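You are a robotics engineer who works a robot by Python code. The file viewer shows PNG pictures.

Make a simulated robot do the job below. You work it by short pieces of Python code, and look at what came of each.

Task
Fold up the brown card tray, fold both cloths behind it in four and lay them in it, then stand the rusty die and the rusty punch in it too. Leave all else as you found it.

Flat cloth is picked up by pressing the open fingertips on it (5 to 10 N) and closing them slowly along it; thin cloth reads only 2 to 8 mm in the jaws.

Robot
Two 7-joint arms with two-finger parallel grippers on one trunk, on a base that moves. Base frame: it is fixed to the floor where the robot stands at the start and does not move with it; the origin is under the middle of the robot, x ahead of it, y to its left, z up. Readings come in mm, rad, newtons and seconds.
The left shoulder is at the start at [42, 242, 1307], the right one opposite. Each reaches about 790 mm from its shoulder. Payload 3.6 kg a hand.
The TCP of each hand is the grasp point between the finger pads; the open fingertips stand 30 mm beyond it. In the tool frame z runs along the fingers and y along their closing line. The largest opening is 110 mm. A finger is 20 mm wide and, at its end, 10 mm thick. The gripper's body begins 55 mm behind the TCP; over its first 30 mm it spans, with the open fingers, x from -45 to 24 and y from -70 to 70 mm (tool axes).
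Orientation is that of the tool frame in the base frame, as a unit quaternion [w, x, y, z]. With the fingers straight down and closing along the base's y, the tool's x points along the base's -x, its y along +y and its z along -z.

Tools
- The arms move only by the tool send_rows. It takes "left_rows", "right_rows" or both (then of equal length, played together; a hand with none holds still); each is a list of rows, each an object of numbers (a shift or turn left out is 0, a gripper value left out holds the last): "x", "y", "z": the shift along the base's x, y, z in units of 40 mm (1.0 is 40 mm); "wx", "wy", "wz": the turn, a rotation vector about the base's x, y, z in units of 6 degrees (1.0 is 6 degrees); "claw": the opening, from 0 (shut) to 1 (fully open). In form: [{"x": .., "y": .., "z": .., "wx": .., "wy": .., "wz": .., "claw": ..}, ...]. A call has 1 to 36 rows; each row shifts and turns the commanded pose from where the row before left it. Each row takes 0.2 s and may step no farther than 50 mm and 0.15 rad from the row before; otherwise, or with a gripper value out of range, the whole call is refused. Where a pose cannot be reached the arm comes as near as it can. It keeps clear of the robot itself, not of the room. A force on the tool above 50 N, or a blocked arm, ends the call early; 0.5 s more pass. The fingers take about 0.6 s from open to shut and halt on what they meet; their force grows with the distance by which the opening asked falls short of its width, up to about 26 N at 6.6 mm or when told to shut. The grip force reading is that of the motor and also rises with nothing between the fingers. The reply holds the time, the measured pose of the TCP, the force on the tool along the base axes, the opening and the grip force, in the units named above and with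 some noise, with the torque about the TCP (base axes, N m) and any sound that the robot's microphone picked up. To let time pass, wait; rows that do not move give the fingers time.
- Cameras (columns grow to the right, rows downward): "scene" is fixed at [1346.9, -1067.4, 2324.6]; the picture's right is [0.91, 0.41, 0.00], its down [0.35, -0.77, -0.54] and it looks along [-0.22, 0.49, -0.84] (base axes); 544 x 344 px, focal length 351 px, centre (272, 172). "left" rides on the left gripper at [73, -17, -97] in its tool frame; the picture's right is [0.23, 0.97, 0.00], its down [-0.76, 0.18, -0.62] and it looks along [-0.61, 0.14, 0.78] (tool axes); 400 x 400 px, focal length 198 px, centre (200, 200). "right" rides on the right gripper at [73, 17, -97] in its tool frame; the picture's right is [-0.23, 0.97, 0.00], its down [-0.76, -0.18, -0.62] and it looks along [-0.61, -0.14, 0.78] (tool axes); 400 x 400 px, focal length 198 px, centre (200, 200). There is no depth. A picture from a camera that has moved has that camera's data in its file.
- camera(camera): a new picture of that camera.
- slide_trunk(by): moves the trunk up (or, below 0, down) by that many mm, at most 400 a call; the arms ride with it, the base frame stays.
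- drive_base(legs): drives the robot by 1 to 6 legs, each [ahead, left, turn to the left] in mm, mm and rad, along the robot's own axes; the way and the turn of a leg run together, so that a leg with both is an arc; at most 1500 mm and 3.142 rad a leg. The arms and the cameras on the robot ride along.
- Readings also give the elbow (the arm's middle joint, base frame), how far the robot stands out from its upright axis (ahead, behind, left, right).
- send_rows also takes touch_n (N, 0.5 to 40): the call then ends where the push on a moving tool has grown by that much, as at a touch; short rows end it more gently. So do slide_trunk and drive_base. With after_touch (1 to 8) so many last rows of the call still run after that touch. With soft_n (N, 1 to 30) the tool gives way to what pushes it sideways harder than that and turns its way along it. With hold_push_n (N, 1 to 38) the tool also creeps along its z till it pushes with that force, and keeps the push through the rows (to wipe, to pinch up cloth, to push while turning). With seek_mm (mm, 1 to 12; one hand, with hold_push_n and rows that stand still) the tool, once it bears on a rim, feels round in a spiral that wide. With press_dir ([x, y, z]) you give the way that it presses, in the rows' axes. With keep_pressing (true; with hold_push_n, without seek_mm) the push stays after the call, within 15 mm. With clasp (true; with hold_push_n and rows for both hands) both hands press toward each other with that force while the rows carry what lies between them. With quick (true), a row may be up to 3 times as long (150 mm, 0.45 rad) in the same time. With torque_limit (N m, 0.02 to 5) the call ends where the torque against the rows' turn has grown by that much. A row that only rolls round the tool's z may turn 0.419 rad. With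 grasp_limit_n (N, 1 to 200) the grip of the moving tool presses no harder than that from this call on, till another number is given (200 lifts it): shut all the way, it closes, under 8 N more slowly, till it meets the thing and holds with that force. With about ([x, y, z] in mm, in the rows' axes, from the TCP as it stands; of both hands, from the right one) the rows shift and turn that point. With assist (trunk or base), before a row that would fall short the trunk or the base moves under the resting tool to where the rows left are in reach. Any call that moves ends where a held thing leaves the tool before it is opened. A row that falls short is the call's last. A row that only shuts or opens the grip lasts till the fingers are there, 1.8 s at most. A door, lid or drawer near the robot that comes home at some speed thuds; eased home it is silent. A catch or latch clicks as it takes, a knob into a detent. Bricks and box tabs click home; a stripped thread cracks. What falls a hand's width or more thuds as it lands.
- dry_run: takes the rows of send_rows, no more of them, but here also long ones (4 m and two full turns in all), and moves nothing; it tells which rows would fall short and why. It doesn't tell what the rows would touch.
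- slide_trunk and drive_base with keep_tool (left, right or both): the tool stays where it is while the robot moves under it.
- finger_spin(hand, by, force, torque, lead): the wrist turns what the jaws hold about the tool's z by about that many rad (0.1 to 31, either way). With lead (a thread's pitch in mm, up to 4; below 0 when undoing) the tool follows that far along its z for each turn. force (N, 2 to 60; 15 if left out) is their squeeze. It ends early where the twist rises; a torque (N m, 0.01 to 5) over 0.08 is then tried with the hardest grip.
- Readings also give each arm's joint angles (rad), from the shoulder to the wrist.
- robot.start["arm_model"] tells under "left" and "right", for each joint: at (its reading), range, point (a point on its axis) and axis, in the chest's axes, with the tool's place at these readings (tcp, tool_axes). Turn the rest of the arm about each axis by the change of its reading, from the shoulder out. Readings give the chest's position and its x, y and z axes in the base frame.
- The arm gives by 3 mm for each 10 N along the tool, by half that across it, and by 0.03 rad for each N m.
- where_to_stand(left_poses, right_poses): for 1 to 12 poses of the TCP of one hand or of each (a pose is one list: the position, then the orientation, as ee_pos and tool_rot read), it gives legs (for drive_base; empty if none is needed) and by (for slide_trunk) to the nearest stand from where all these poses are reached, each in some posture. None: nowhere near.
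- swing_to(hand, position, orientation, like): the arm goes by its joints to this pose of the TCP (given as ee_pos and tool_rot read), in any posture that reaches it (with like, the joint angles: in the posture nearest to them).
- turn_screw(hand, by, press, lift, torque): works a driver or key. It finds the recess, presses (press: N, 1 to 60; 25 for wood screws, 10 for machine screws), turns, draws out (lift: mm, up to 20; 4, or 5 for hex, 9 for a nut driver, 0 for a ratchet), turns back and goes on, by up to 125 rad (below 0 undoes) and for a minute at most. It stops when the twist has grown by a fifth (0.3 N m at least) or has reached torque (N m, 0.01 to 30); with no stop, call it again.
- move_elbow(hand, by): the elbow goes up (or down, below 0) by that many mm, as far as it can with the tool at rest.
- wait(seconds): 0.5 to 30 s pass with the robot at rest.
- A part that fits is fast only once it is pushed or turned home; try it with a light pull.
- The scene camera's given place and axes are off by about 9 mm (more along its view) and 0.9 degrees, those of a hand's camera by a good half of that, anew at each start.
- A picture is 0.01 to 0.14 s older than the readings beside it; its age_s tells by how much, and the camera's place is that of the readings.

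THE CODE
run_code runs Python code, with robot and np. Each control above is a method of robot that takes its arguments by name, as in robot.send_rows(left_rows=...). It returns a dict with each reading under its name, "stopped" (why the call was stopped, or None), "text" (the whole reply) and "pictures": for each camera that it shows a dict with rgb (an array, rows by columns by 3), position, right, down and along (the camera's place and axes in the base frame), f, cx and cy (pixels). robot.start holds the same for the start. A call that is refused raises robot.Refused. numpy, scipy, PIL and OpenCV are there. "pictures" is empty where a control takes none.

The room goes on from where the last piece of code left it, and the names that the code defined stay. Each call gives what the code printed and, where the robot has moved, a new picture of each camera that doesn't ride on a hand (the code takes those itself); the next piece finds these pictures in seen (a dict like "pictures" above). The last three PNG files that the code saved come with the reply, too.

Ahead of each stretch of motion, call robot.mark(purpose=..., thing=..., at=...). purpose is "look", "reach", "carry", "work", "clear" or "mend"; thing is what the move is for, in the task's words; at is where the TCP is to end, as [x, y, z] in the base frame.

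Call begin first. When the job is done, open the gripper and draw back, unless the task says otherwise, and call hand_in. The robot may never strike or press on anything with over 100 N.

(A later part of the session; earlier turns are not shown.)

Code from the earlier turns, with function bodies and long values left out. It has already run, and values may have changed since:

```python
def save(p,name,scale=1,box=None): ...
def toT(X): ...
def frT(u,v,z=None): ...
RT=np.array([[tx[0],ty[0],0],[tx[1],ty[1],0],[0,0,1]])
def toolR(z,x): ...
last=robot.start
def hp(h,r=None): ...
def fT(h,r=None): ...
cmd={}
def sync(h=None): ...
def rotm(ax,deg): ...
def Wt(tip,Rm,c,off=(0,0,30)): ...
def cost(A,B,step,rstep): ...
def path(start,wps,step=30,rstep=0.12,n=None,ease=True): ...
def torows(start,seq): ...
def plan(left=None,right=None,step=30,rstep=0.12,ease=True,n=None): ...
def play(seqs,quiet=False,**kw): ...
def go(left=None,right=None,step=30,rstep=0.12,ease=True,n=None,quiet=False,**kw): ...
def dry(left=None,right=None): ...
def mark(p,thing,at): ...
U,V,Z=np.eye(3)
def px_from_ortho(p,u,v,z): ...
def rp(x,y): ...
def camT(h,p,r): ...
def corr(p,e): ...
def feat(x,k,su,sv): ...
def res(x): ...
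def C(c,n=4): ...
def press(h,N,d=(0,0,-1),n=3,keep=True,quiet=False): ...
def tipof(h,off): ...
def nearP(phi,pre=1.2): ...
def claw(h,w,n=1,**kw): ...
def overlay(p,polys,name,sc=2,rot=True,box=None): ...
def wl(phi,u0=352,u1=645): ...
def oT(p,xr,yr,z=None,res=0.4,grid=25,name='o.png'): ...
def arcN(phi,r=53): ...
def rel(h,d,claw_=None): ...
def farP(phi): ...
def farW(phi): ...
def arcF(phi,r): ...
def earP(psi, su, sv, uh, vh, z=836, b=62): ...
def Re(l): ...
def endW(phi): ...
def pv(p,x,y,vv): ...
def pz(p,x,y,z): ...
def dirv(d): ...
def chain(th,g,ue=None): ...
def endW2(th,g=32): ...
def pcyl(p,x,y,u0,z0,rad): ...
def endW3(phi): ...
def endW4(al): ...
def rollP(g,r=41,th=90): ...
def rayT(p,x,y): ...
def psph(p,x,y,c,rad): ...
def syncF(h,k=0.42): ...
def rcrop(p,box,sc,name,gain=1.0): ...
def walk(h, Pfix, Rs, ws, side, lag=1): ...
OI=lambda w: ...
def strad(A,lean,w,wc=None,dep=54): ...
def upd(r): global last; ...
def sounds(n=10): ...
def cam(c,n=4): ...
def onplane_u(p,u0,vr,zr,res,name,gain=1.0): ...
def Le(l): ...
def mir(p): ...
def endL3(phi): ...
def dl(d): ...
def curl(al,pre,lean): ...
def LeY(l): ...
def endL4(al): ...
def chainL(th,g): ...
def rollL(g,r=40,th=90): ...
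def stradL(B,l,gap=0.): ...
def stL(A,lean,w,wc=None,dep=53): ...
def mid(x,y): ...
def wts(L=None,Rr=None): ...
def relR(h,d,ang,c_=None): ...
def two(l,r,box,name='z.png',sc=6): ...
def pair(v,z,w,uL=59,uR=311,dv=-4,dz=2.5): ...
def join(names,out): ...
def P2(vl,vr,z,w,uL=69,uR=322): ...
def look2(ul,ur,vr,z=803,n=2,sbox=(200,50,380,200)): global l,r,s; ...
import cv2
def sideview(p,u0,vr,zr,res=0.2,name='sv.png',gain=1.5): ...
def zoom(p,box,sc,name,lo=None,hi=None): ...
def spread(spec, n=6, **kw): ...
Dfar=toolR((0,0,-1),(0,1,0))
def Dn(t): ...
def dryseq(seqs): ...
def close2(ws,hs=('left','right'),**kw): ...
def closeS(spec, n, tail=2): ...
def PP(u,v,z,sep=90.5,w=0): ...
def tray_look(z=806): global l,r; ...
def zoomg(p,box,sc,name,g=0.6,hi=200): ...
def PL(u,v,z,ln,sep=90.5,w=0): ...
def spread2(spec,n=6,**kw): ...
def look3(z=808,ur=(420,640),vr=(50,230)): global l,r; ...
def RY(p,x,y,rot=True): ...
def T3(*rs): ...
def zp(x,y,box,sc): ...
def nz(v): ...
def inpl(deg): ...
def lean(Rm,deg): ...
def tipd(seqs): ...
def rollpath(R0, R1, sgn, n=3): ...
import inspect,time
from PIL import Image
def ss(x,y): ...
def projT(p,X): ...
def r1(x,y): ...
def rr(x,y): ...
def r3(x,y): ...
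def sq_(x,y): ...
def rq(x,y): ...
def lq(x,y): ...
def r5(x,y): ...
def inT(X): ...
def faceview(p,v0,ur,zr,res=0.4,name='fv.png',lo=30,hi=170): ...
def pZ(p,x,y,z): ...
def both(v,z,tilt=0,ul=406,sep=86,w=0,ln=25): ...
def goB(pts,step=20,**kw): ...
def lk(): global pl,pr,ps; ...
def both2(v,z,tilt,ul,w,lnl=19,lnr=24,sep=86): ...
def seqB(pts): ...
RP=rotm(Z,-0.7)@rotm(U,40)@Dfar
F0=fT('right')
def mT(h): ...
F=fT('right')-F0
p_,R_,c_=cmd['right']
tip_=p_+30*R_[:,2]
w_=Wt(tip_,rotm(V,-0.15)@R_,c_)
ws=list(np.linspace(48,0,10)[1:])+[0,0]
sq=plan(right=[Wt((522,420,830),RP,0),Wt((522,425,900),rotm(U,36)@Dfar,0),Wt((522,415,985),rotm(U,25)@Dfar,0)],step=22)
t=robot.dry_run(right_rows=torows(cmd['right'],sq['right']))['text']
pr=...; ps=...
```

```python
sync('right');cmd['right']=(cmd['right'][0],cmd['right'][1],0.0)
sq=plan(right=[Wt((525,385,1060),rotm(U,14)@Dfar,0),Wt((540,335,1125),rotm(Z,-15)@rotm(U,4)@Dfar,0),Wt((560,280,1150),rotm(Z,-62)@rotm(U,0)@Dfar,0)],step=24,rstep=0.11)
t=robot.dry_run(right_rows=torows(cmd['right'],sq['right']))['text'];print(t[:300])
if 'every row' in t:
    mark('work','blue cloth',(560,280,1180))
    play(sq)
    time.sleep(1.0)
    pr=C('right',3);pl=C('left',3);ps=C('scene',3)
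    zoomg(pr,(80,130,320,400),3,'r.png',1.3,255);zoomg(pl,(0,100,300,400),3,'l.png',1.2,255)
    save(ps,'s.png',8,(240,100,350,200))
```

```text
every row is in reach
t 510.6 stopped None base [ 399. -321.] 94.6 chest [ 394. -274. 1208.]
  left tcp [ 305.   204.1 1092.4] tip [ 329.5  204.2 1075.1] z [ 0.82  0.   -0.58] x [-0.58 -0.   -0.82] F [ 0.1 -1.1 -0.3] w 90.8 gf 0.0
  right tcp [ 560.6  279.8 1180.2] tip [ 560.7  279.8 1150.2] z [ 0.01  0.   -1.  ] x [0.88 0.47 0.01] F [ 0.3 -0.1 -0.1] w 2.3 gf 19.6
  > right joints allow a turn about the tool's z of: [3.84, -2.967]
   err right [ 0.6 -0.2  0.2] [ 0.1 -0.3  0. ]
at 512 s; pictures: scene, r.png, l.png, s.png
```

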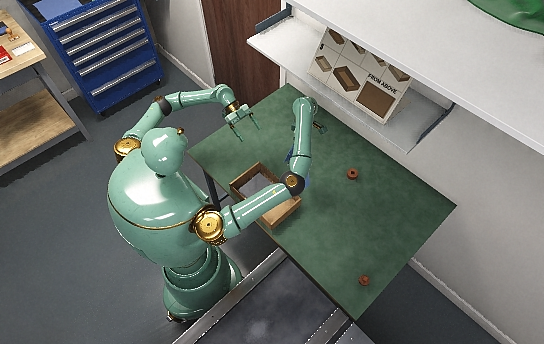

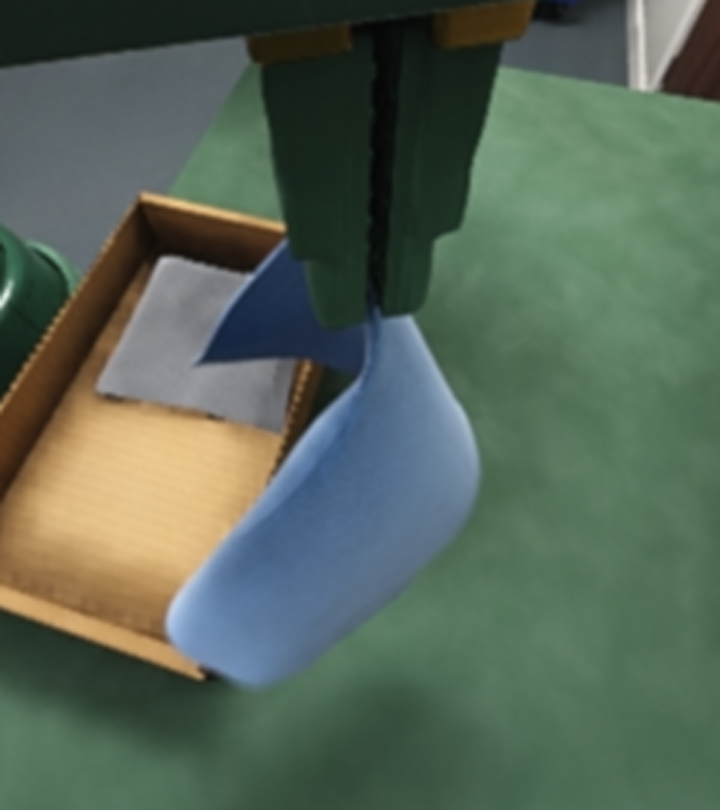

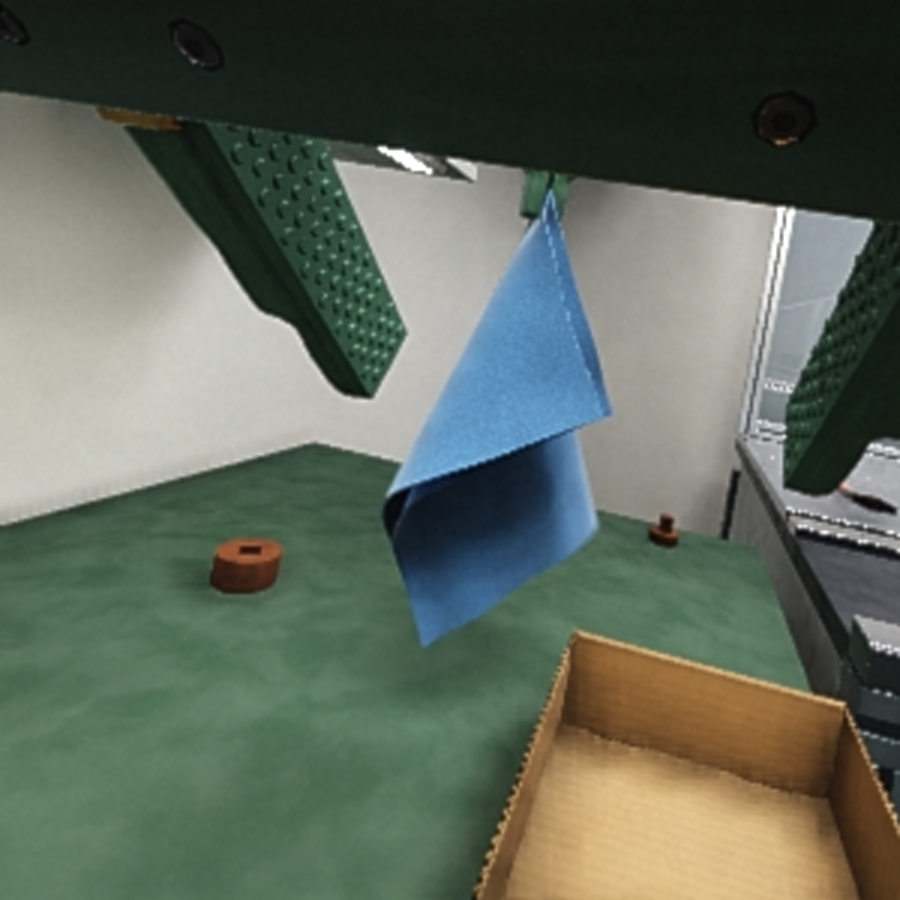

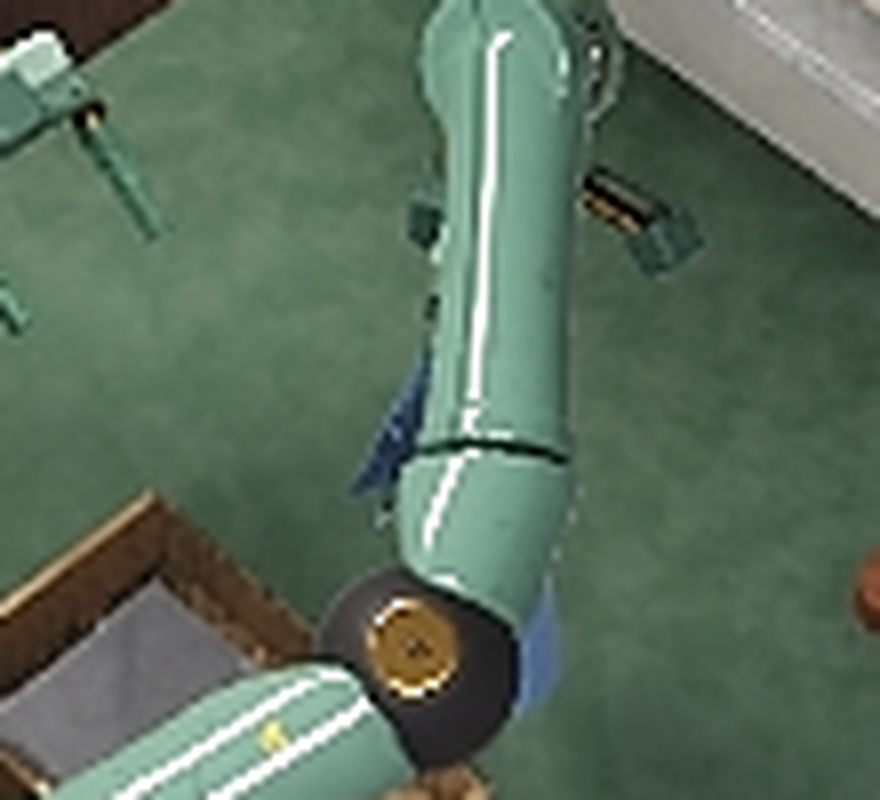

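```python
pr=C('right',6);pl=C('left',8);ps=C('scene',6)
zoomg(pl,(120,150,220,325),6,'l.png',1.1,240)
zoomg(pr,(130,190,250,370),6,'r.png',0.8,230)
A=np.asarray(ps['rgb']).astype(np.float32)[135:195,275:320]
A=cv2.resize(A,None,fx=15,fy=15,interpolation=cv2.INTER_CUBIC)
Image.fromarray(np.clip((A-20)/(170-20)*255,0,255).astype(np.uint8)).save('s.png')
```

```text
at 514 s; pictures: l.png, r.png, s.png
```

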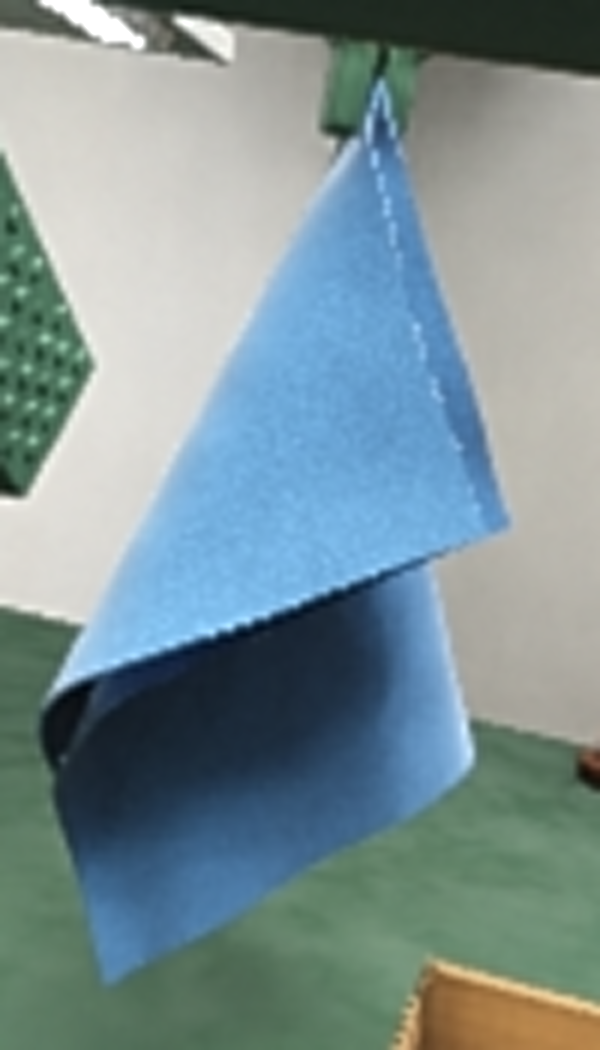

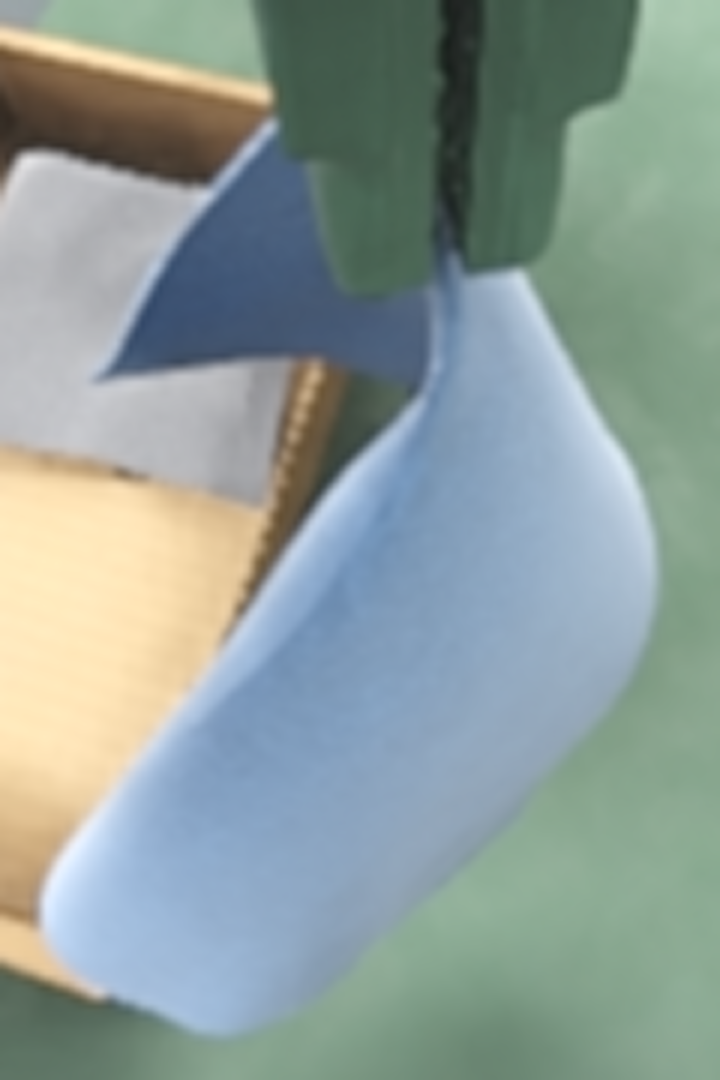

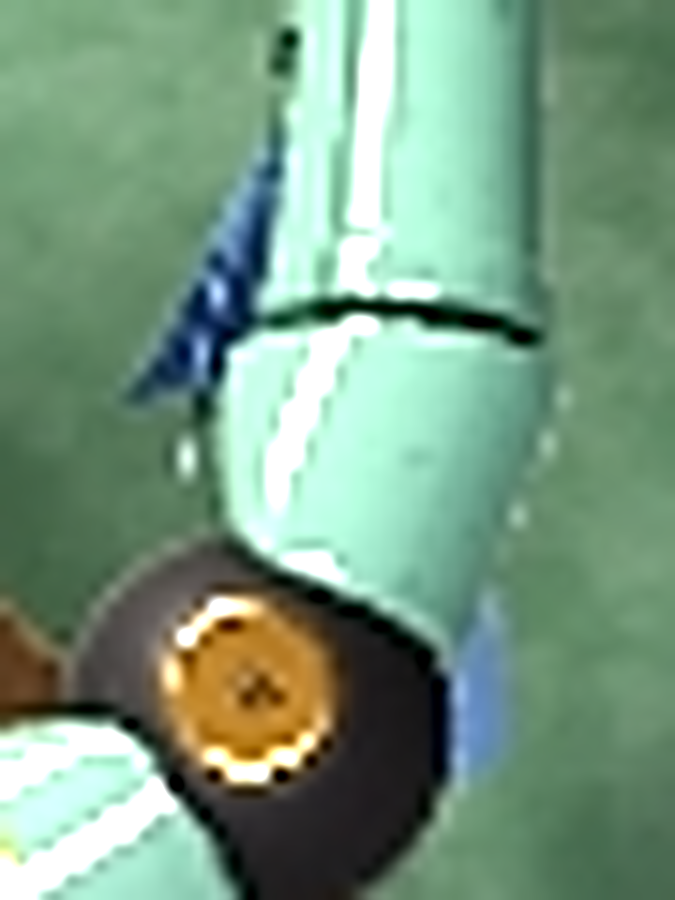

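```python
print('A',T3(RY(pl,201.2,238.8),RY(ps,283.3,161.8,rot=False)))
print('B',T3(RY(pl,205.2,237),RY(pr,146.2,253.3)),T3(RY(pl,205.2,237),RY(ps,287.2,166.5,rot=False)))
print('M',T3(RY(pl,120+381/6,150+78/6),RY(pr,130+450/6,190+230/6)))
print('tube bottom',T3(RY(pl,120+472/6,150+765/6),RY(pr,130+45/6,190+900/6)))
print('bend',T3(RY(pl,120+45/6,150+730/6),RY(pr,130+655/6,190+560/6)))
for X in [(520,235,1030),(505,230,1040)]: print(400-projT(pr,X))
```

```text
A (array([ 520. ,  217.3, 1047. ]), array([1., 1.]))
B (array([ 552.3,  214. , 1047.6]), array([1.1, 1.1])) (array([ 549.4,  213.1, 1046.8]), array([1.9, 1.9]))
M (array([ 576.3,  286.2, 1179.5]), array([0.3, 0.3]))
tube bottom (array([632.6, 217.6, 949. ]), array([3.1, 3.1]))
bend (array([531.1, 335. , 963.8]), array([2.1, 2.1]))
[174.65786193 240.26261593]
[174.09973527 226.03773692]
at 514 s; pictures: none, as the robot has not moved
```

```python
tR0=hp('right')[0]+30*hp('right')[1][:,2]
Q=rotm(Z,-43);tR1=np.array([545,278,1150.])
def mv(X): return tR1+Q@(np.array(X,float)-tR0)
Ab=mv([520,217.3,1047]);Bb=mv([551,213.6,1047.3]);Mb=mv([558,278,1174])
def clampframe(Aa,Bb_,Mm,deg=27,ov=19,ins=16):
    Kk=(Aa+Bb_)/2;yv=nz(Aa-Bb_);tv=Mm-Kk;tv=nz(tv-yv*(tv@yv));ev=np.cross(tv,yv)
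    if ev[2]>0: ev=-ev
    an=np.radians(deg)
    zv=ev*np.cos(an)+tv*np.sin(an);xv=-(tv*np.cos(an)-ev*np.sin(an))
    return toolR(zv,xv),Kk+ov*ev+ins*tv,tv,ev
RG,tipG,tv,ev=clampframe(Ab,Bb,Mb)
print(Ab.round(0),Bb.round(0),tipG.round(0),RG.round(2),tv.round(2),ev.round(2))
sq=plan(left=[Wt(tipG-75*RG[:,2],RG,70)],right=[Wt(tR1,Q@cmd['right'][1],0)],rstep=0.1,step=22)
print(len(sq['left']),tipd(sq))
s2={'left':sq['left']+path(sq['left'][-1],[Wt(tipG,RG,60)],20)}
print(robot.dry_run(left_rows=torows(cmd['left'],sq['left']),right_rows=torows(cmd['right'],sq['right']))['text'][:400])
print(robot.dry_run(left_rows=torows(cmd['left'],s2['left']))['text'][:400])
```

```text
[ 473.  260. 1047.] [ 493.  236. 1047.] [ 501.  264. 1053.] [[ 0.01 -0.65  0.76]
 [-0.01  0.76  0.65]
 [-1.   -0.01 -0.  ]] [0.34 0.3  0.89] [ 0.68  0.57 -0.46]
11 [247, 237, 225, 213, 202, 191, 181, 172, 164, 157, 154]
every row is in reach
every row is in reach
at 514 s; pictures: scene
```

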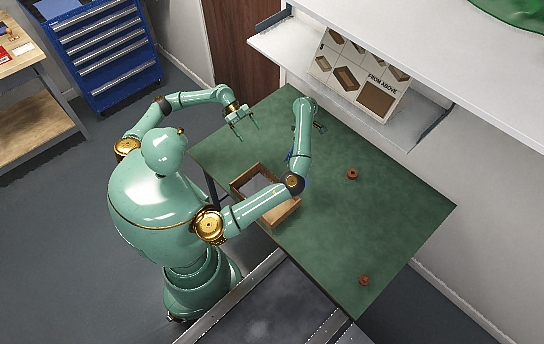

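```python
mark('reach','blue cloth',tipG-105*RG[:,2])
play(sq)
time.sleep(2.0)
pl=C('left',6);pr=C('right',4);ps=C('scene',5)
zoomg(pl,(110,140,290,340),5,'l.png',1.0,230)
zoomg(pr,(110,170,270,370),4,'r.png',0.8,230)
save(ps,'s.png',10,(255,125,325,195))
print([((400-projT(pl,X)-[110,140])*5).round(0) for X in (Ab,Bb)],[((400-projT(pr,X)-[110,170])*4).round(0) for X in (Ab,Bb)],[((projT(ps,X)-[255,125])*10).round(0) for X in (Ab,Bb)])
```

```text
t 516.8 stopped None base [ 399. -321.] 94.6 chest [ 394. -274. 1208.]
  left tcp [ 421.6  195.6 1052.5] tip [ 444.5  214.9 1052.4] z [ 0.76  0.65 -0.  ] x [ 0.   -0.01 -1.  ] F [ 0.2 -0.9 -1. ] w 69.9 gf 0.1
  right tcp [ 545.9  277.2 1180.2] tip [ 546.   277.2 1150.2] z [ 0.  0. -1.] x [ 0.97 -0.26  0.  ] F [-0.2  0.   0. ] w 2.3 gf 19.9
  > left joints allow a turn about the tool's z of: [6.283, -0.698]
  > right joints allow a turn about the tool's z of: [3.142, -3.665]
   err left [ 0.7 -0.5 -0.2] [ 0.   0.1 -0. ]
   err right [ 0.9 -0.8  0.2] [ 0.  -0.1 -0. ]
[array([322., 639.]), array([498., 679.])] [array([202., 245.]), array([150., 331.])] [array([278., 251.]), array([272., 306.])]
at 520 s; pictures: scene, l.png, r.png, s.png
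```

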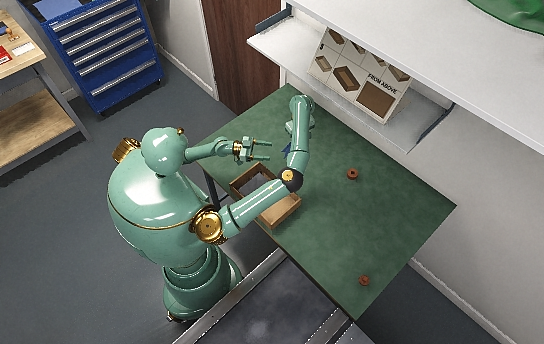

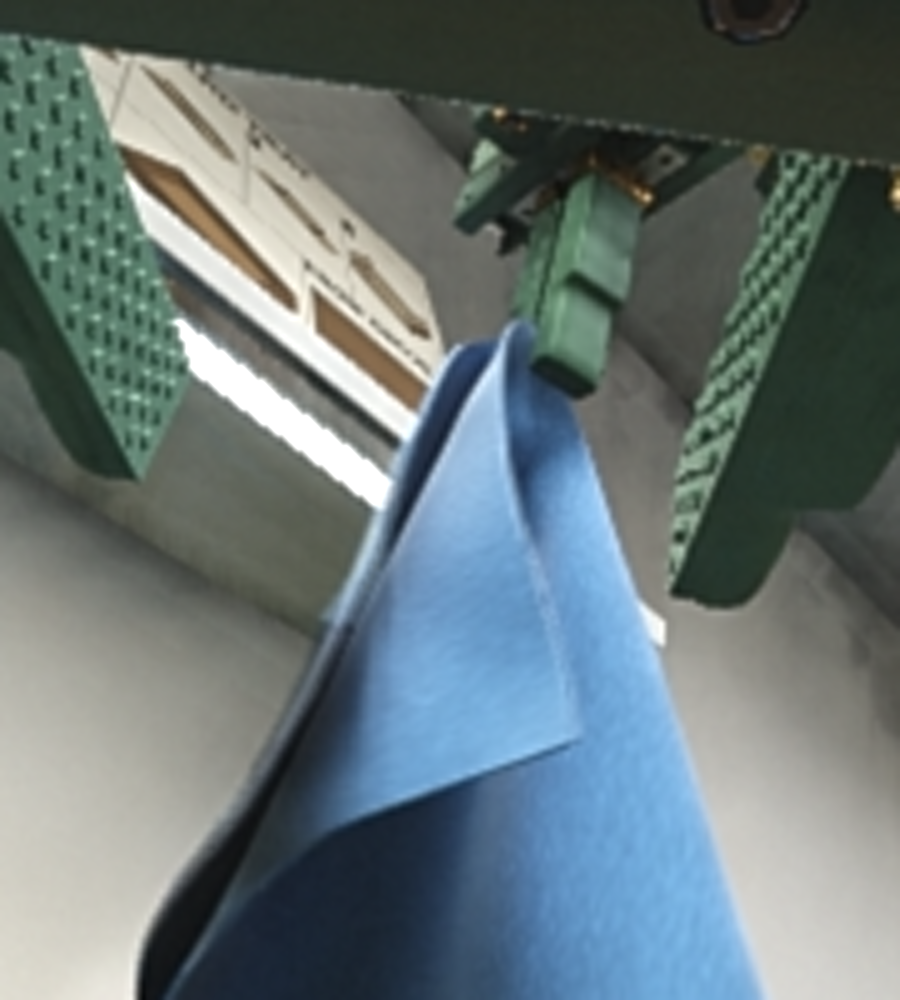

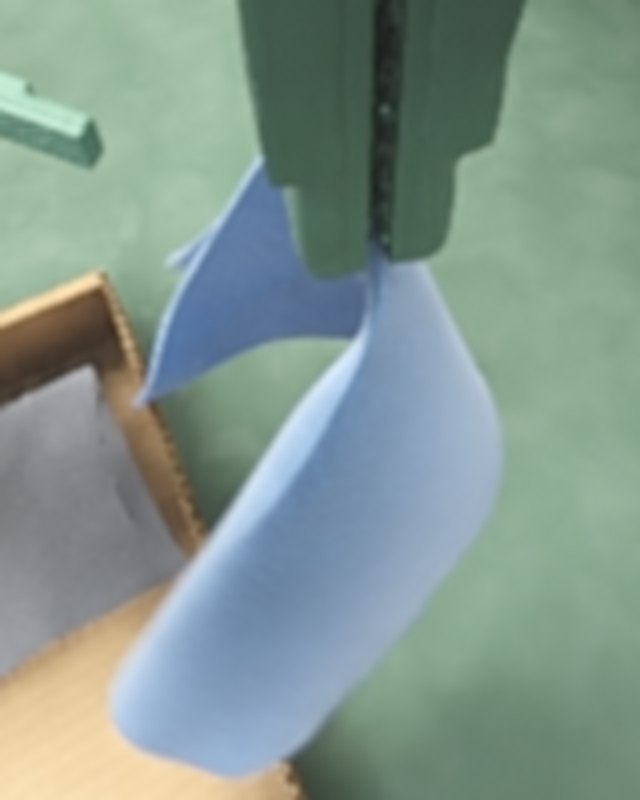

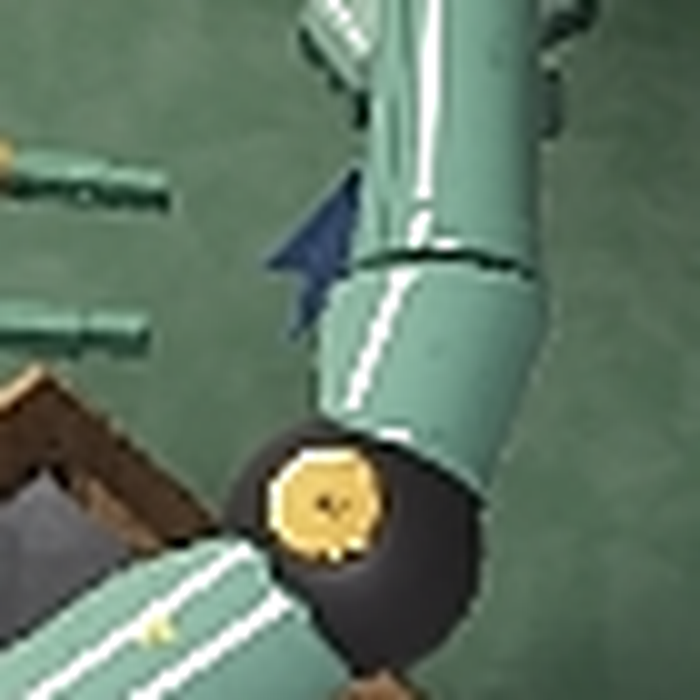

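```python
def lq(x,y): return RY(pl,110+x/5,140+y/5)
def rq(x,y): return RY(pr,110+x/4,170+y/4)
def sq_(x,y): return RY(ps,255+x/10,125+y/10,rot=False)
print('A',T3(lq(352,628),rq(168,268)),T3(lq(352,628),sq_(265,266)))
print('B',T3(lq(580,738),rq(138,405)),T3(lq(580,738),sq_(293,340)))
print('B long edge',T3(lq(335,828),rq(270,340)))
print('B top edge',T3(lq(500,400),rq(258,160)))
pl2=C('left',4);pr2=C('right',4)
zoomg(pl2,(110,140,290,340),5,'l.png',1.0,230)
zoomg(pr2,(110,170,270,370),4,'r.png',0.8,230)
```

```text
A (array([ 472.2,  248.9, 1045.9]), array([2.6, 2.6])) (array([ 472.7,  251. , 1046.7]), array([1.8, 1.8]))
B (array([ 508.4,  227. , 1042.1]), array([1.9, 1.9])) (array([ 511.2,  231.5, 1044. ]), array([0.1, 0.1]))
B long edge (array([ 499.1,  270.2, 1022.1]), array([2.6, 2.6]))
B top edge (array([ 510. ,  271.9, 1127.6]), array([2.6, 2.6]))
at 522 s; pictures: l.png, r.png
```

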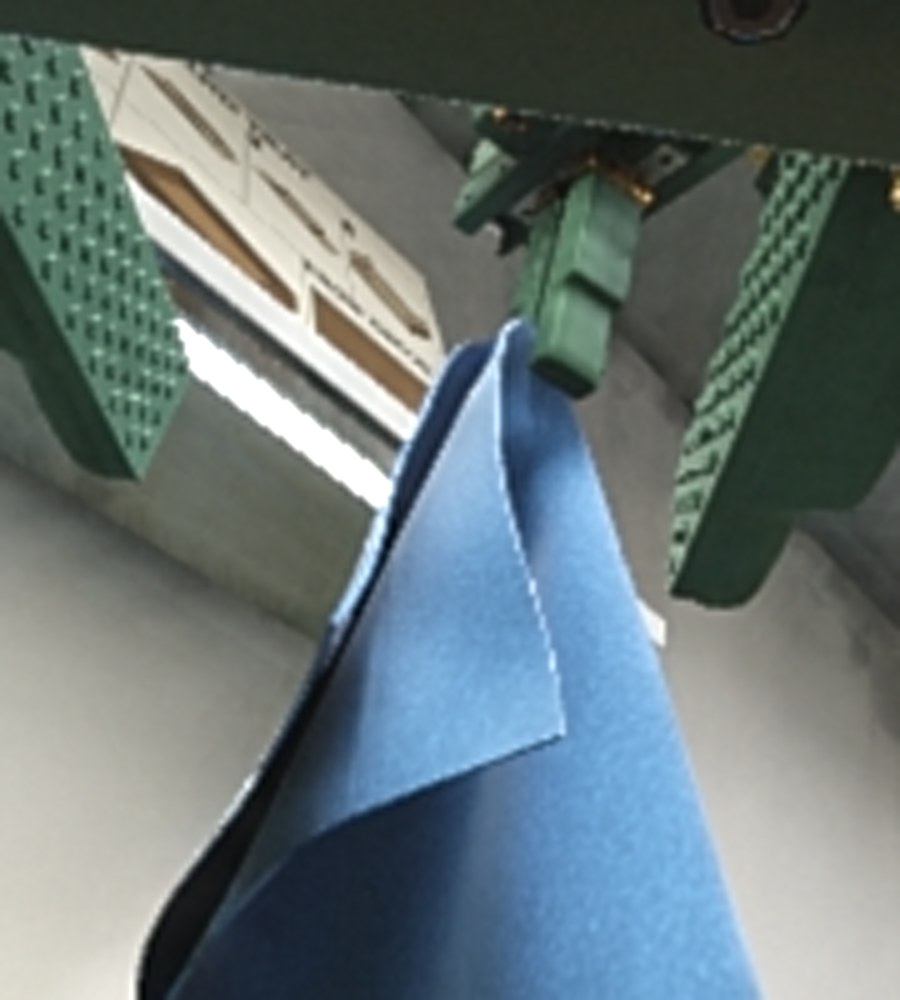

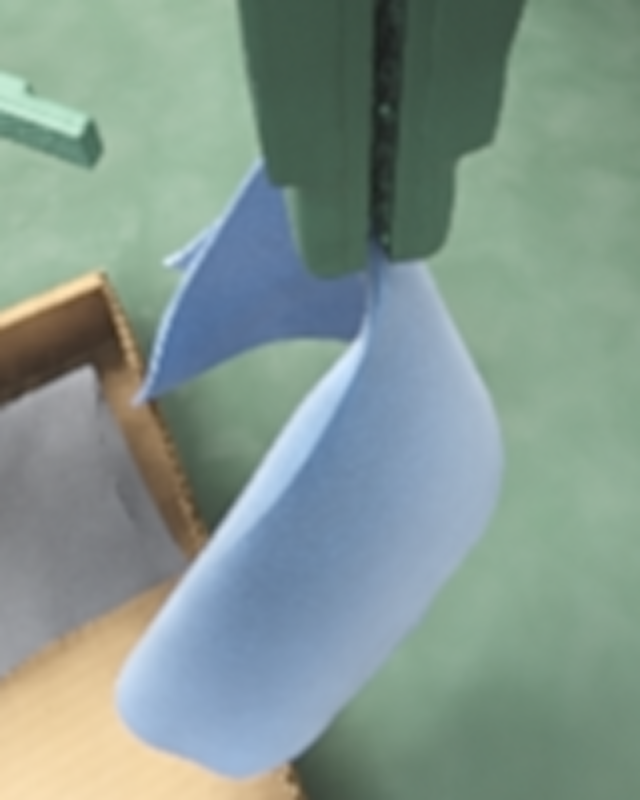

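```python
p_,R_,c_=cmd['right'];tip_=p_+30*R_[:,2]
mark('work','blue cloth',(573,283,1168))
go(right=[Wt(tip_+[20,8,-12],rotm([0.26,0.97,0],16)@R_,0)],n=6)
time.sleep(2.5)
pl=C('left',4);pr=C('right',4);ps=C('scene',4)
zoomg(pl,(110,140,290,340),5,'l.png',1.0,230)
zoomg(pr,(110,170,270,370),4,'r.png',0.8,230)
save(ps,'s.png',10,(255,125,325,195))
```

```text
t 523.5 stopped None base [ 399. -321.] 94.6 chest [ 394. -274. 1208.]
  left tcp [ 420.8  195.6 1053. ] tip [ 443.7  214.9 1052.9] z [ 0.76  0.65 -0.  ] x [ 0.   -0.01 -1.  ] F [-0.1 -1.1 -0.7] w 69.9 gf 0.0
  right tcp [ 573.7  283.7 1166.9] tip [ 565.8  285.8 1138. ] z [-0.26  0.07 -0.96] x [ 0.93 -0.25 -0.27] F [-0.2  0.1 -0.2] w 2.3 gf 19.9
  > right joints allow a turn about the tool's z of: [3.316, -3.665]
   err right [ 0.7 -0.2  0.1] [-0.1 -0.3 -0. ]
at 526 s; pictures: scene, l.png, r.png, s.png
```

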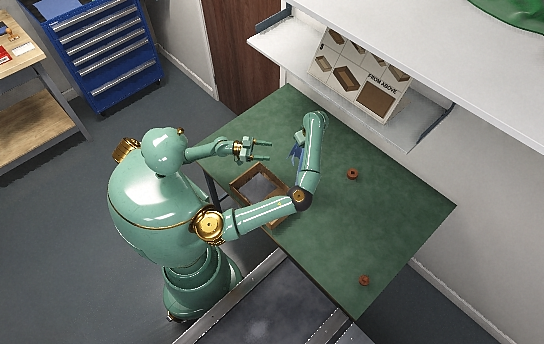

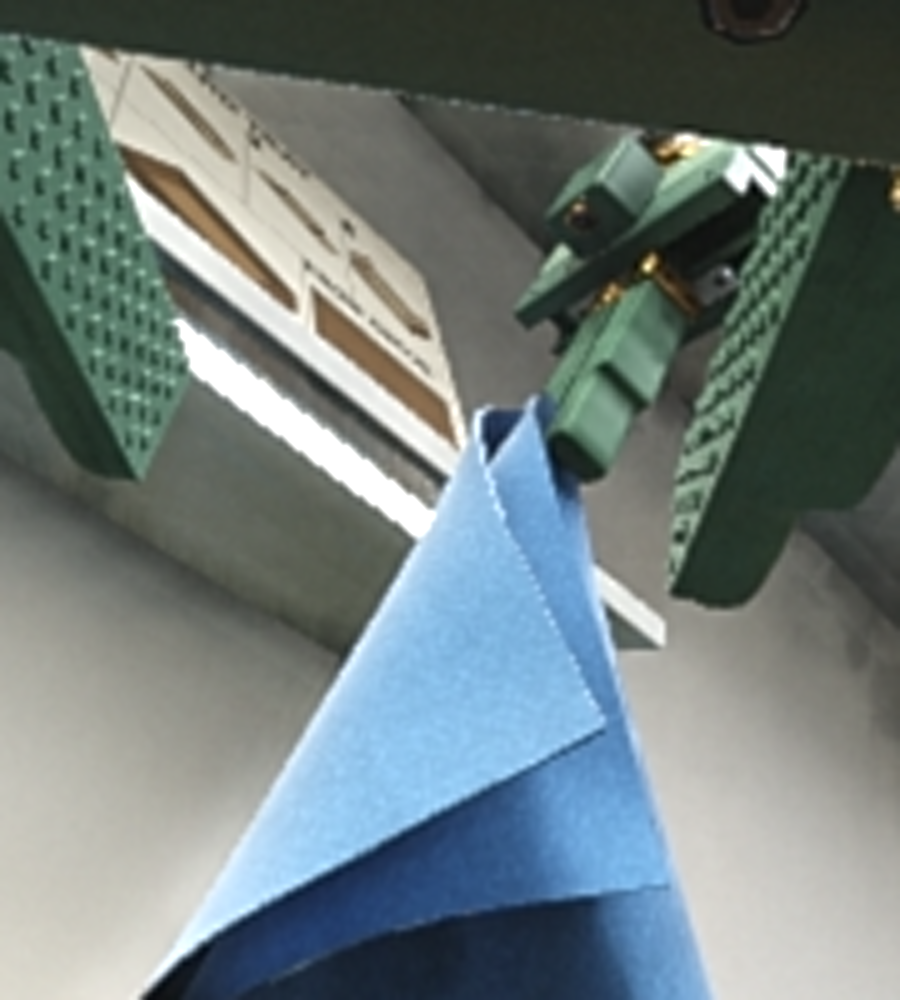

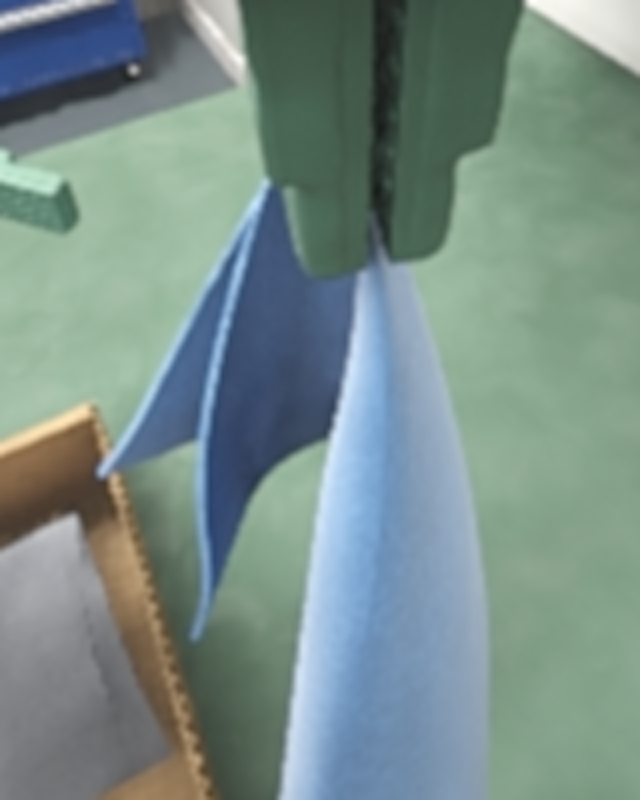

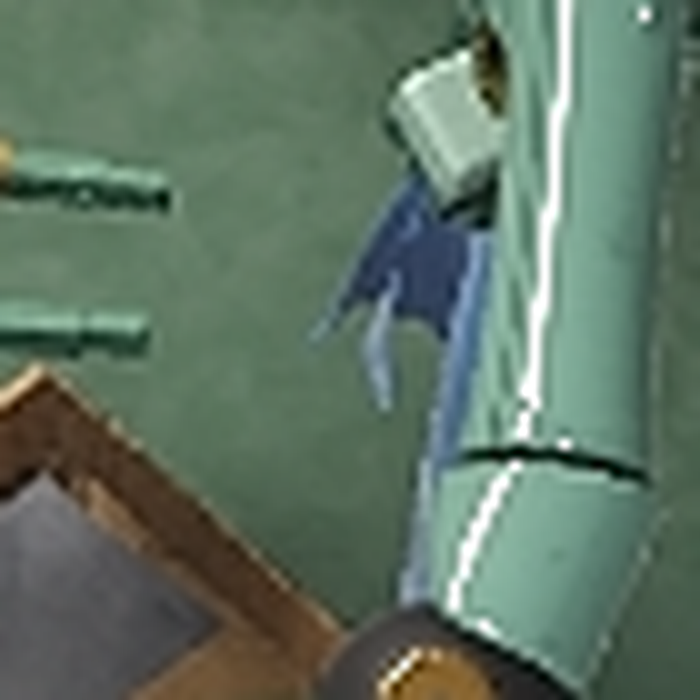

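```python
Rn=rotm(Z,-80)@rotm(U,15)@Dfar
sq=plan(right=[Wt((545,292,1165),Rn,0)],rstep=0.09)
t=robot.dry_run(right_rows=torows(cmd['right'],sq['right']))['text'];print(t[:300])
if 'every row' in t:
    mark('work','blue cloth',(537,290,1194))
    play(sq)
    time.sleep(2.6)
    pl=C('left',4);pr=C('right',4);ps=C('scene',4)
    zoomg(pl,(110,140,290,340),5,'l.png',1.0,230)
    zoomg(pr,(110,170,270,370),4,'r.png',0.8,230)
    save(ps,'s.png',10,(255,125,325,195))
```

```text
every row is in reach
t 528.3 stopped None base [ 399. -321.] 94.6 chest [ 394. -274. 1208.]
  left tcp [ 421.   195.6 1052.9] tip [ 444.   214.9 1052.8] z [ 0.76  0.65 -0.  ] x [ 0.   -0.01 -1.  ] F [-0.4 -0.8 -0.8] w 69.9 gf 0.1
  right tcp [ 538.4  290.6 1194.8] tip [ 546.3  292.  1165.9] z [ 0.26  0.04 -0.96] x [0.95 0.17 0.27] F [ 0.1  0.  -0.4] w 2.3 gf 21.0
  > right joints allow a turn about the tool's z of: [3.491, -3.142]
   err right [ 1.1 -0.   0.8] [ 0.  -0.4 -0.1]
at 530 s; pictures: scene, l.png, r.png, s.png
```

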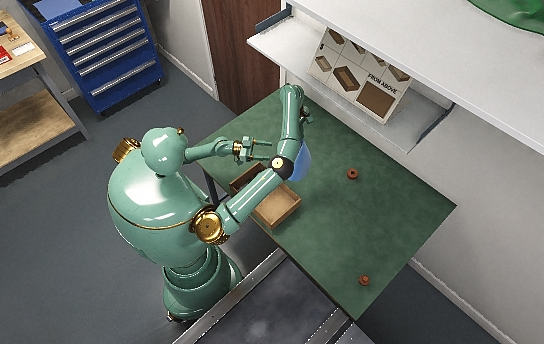

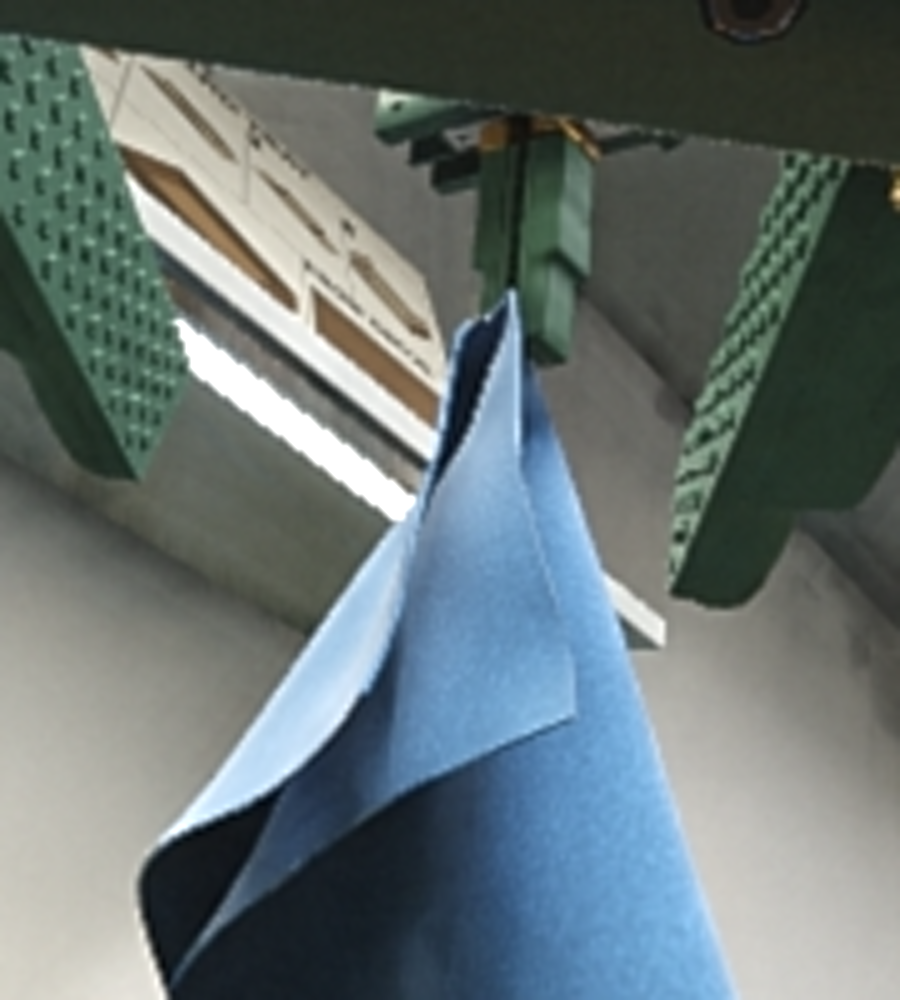

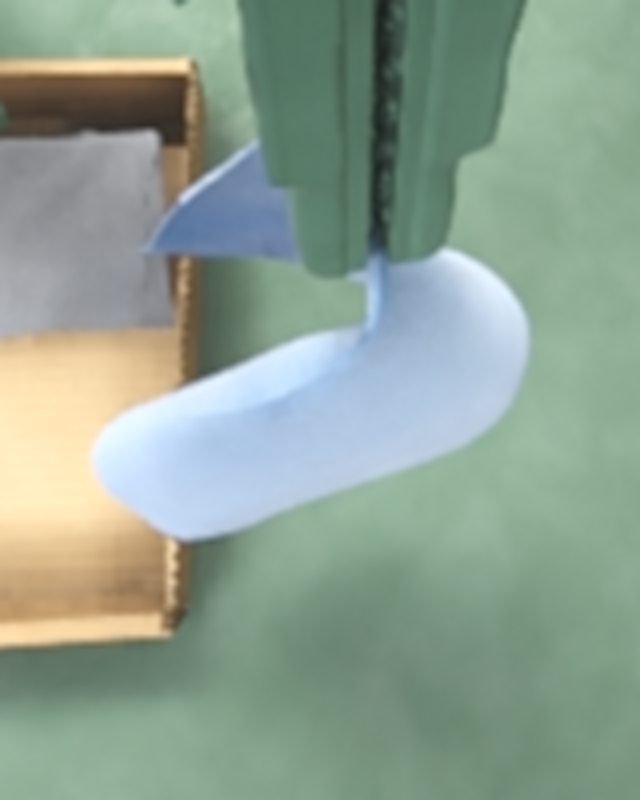

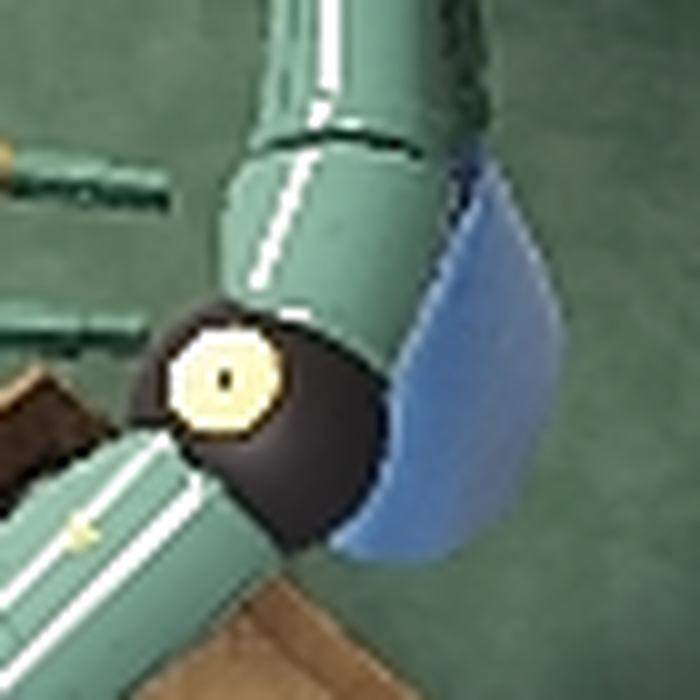

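```python
pl=C('left',6);pr=C('right',4)
zoomg(pl,(130,190,240,345),7,'l.png',0.9,230)
print('B',T3(lq(577,716),rq(143,252)))
print('B long',T3(lq(400,795),rq(295,258)))
tR=hp('right')[0]+30*hp('right')[1][:,2];Mb=tR-24*hp('right')[1][:,2]-3*hp('right')[1][:,0];print('M',Mb)
def alongray(ry,ds):
    o,d=ry;o=toT(o);d=RT.T@d
    for s_ in ds:
        X=o+d*s_;print(s_,X.round(0),round(np.linalg.norm(X-Mb)),((400-projT(pr,X)-[110,170])*4).round(0))
alongray(lq(368,692),range(140,230,10))
```

```text
B (array([ 516.9,  234. , 1049.3]), array([2.5, 2.5]))
B long (array([ 518.7,  279.6, 1035.2]), array([0., 0.]))
M [ 537.15801932  290.41205731 1188.21910356]
140 [ 454.  223. 1029.] 192 [137.  93.]
150 [ 460.  230. 1032.] 184 [155. 106.]
160 [ 466.  237. 1035.] 177 [174. 118.]
170 [ 473.  245. 1037.] 170 [193. 131.]
180 [ 479.  252. 1040.] 164 [213. 145.]
190 [ 485.  259. 1043.] 158 [233. 159.]
200 [ 492.  267. 1045.] 152 [254. 173.]
210 [ 498.  274. 1048.] 147 [276. 188.]
220 [ 504.  281. 1050.] 142 [298. 203.]
at 530 s; pictures: l.png
```

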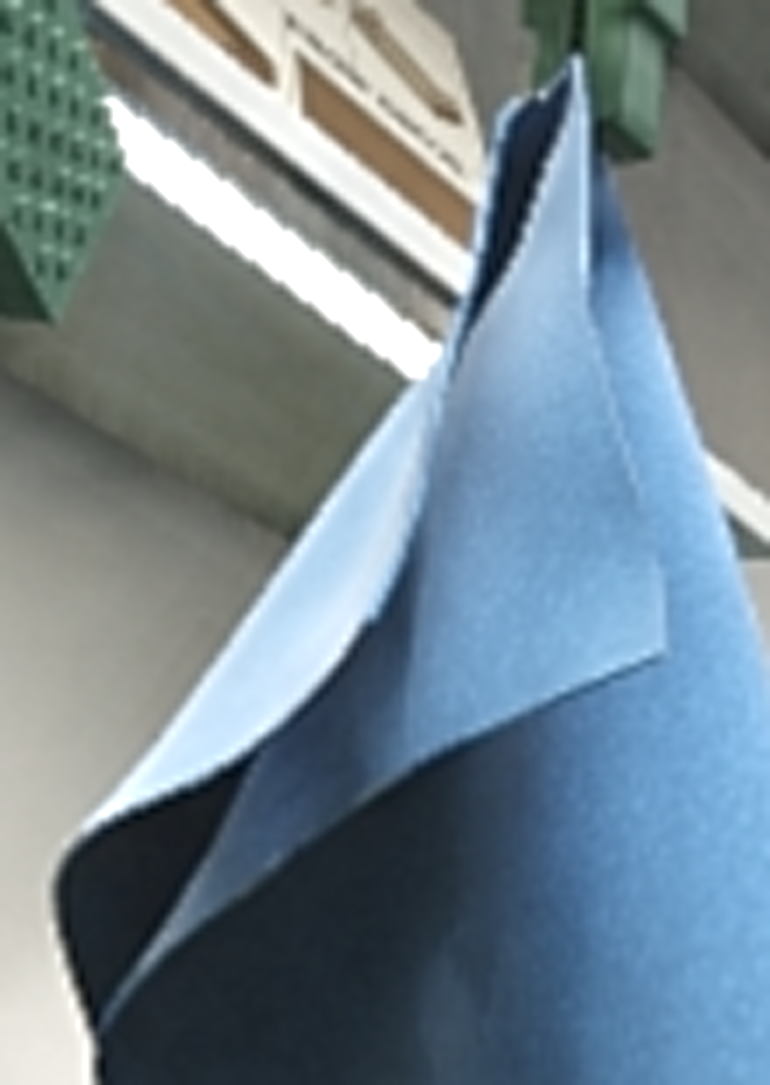

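```python
def camat(p,tip,Rm,h='right'):
    # the same camera, carried to another told pose
    p0,R0=hp(h);tcp=np.array(tip)-30*Rm[:,2];D_=RT@Rm@R0.T@RT.T
    q=dict(p);q['position']=frT(*tcp)+D_@(np.array(p['position'])-frT(*p0))
    for k in ('right','down','along'): q[k]=D_@np.array(p[k])
    return q
R16=toolR([-0.26,0.07,-0.96],[0.93,-0.25,-0.27]);p16=camat(pr,(565.8,285.8,1138),R16)
def r16(x,y): return RY(p16,110+x/4,170+y/4)
print('A',T3(lq(605,722),r16(100,476)),T3(lq(605,722),sq_(313,345)))
print('B',T3(lq(668,884),r16(195,640)),T3(lq(668,884),sq_(385,408)))
for nm,a1,a2 in [('A long',(470,790),(195,440)),('A long',(430,812),(195,440)),('B long',(520,903),(235,530)),('B long',(430,925),(262,470)),('B long',(340,955),(325,438))]:
    print(nm,T3(lq(*a1),r16(*a2)))
```

```text
A (array([ 520.6,  229.4, 1048. ]), array([3.6, 3.6])) (array([ 521.5,  233.5, 1050. ]), array([0.6, 0.6]))
B (array([ 561.9,  238.7, 1032.2]), array([3.7, 3.7])) (array([ 559.8,  241.3, 1032.7]), array([0.4, 0.4]))
A long (array([ 513.9,  253.5, 1033.6]), array([2.7, 2.7]))
A long (array([ 507.8,  254.6, 1026.8]), array([4.2, 4.2]))
B long (array([ 536.5,  255.4, 1020.8]), array([3., 3.]))
B long (array([ 522.4,  267.2, 1014.1]), array([0.3, 0.3]))
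B long (array([ 520.1,  288.2, 1007.4]), array([1.3, 1.3]))
at 530 s; pictures: none, as the robot has not moved
```

```python
Rn=rotm(Z,-128)@rotm(U,-3)@Dfar
sq=plan(right=[Wt((548,272,1152),Rn,0)],rstep=0.085)
t=robot.dry_run(right_rows=torows(cmd['right'],sq['right']))['text'];print(t[:300])
if 'every row' in t:
    mark('work','blue cloth',(549,271,1182))
    play(sq)
    time.sleep(2.6)
    pl=C('left',4);pr=C('right',4);ps=C('scene',4)
    zoomg(pl,(110,140,290,340),5,'l.png',1.0,230)
    zoomg(pr,(110,170,270,370),4,'r.png',0.8,230)
    save(ps,'s.png',10,(255,125,325,195))
```

```text
every row is in reach
t 532.4 stopped None base [ 399. -321.] 94.6 chest [ 394. -274. 1208.]
  left tcp [ 421.2  195.5 1052.9] tip [ 444.1  214.9 1052.8] z [ 0.76  0.65 -0.  ] x [ 0.   -0.01 -1.  ] F [-0.4 -1.  -1.1] w 69.9 gf 0.0
  right tcp [ 549.2  271.1 1182.7] tip [ 548.1  272.  1152.7] z [-0.04  0.03 -1.  ] x [ 0.79 -0.61 -0.05] F [ 0.4 -0.1  0.4] w 2.3 gf 19.9
  > right joints allow a turn about the tool's z of: [2.793, -4.189]
   err right [-0.   0.   0.7] [-0.2 -0.3  0. ]
at 535 s; pictures: scene, l.png, r.png, s.png
```

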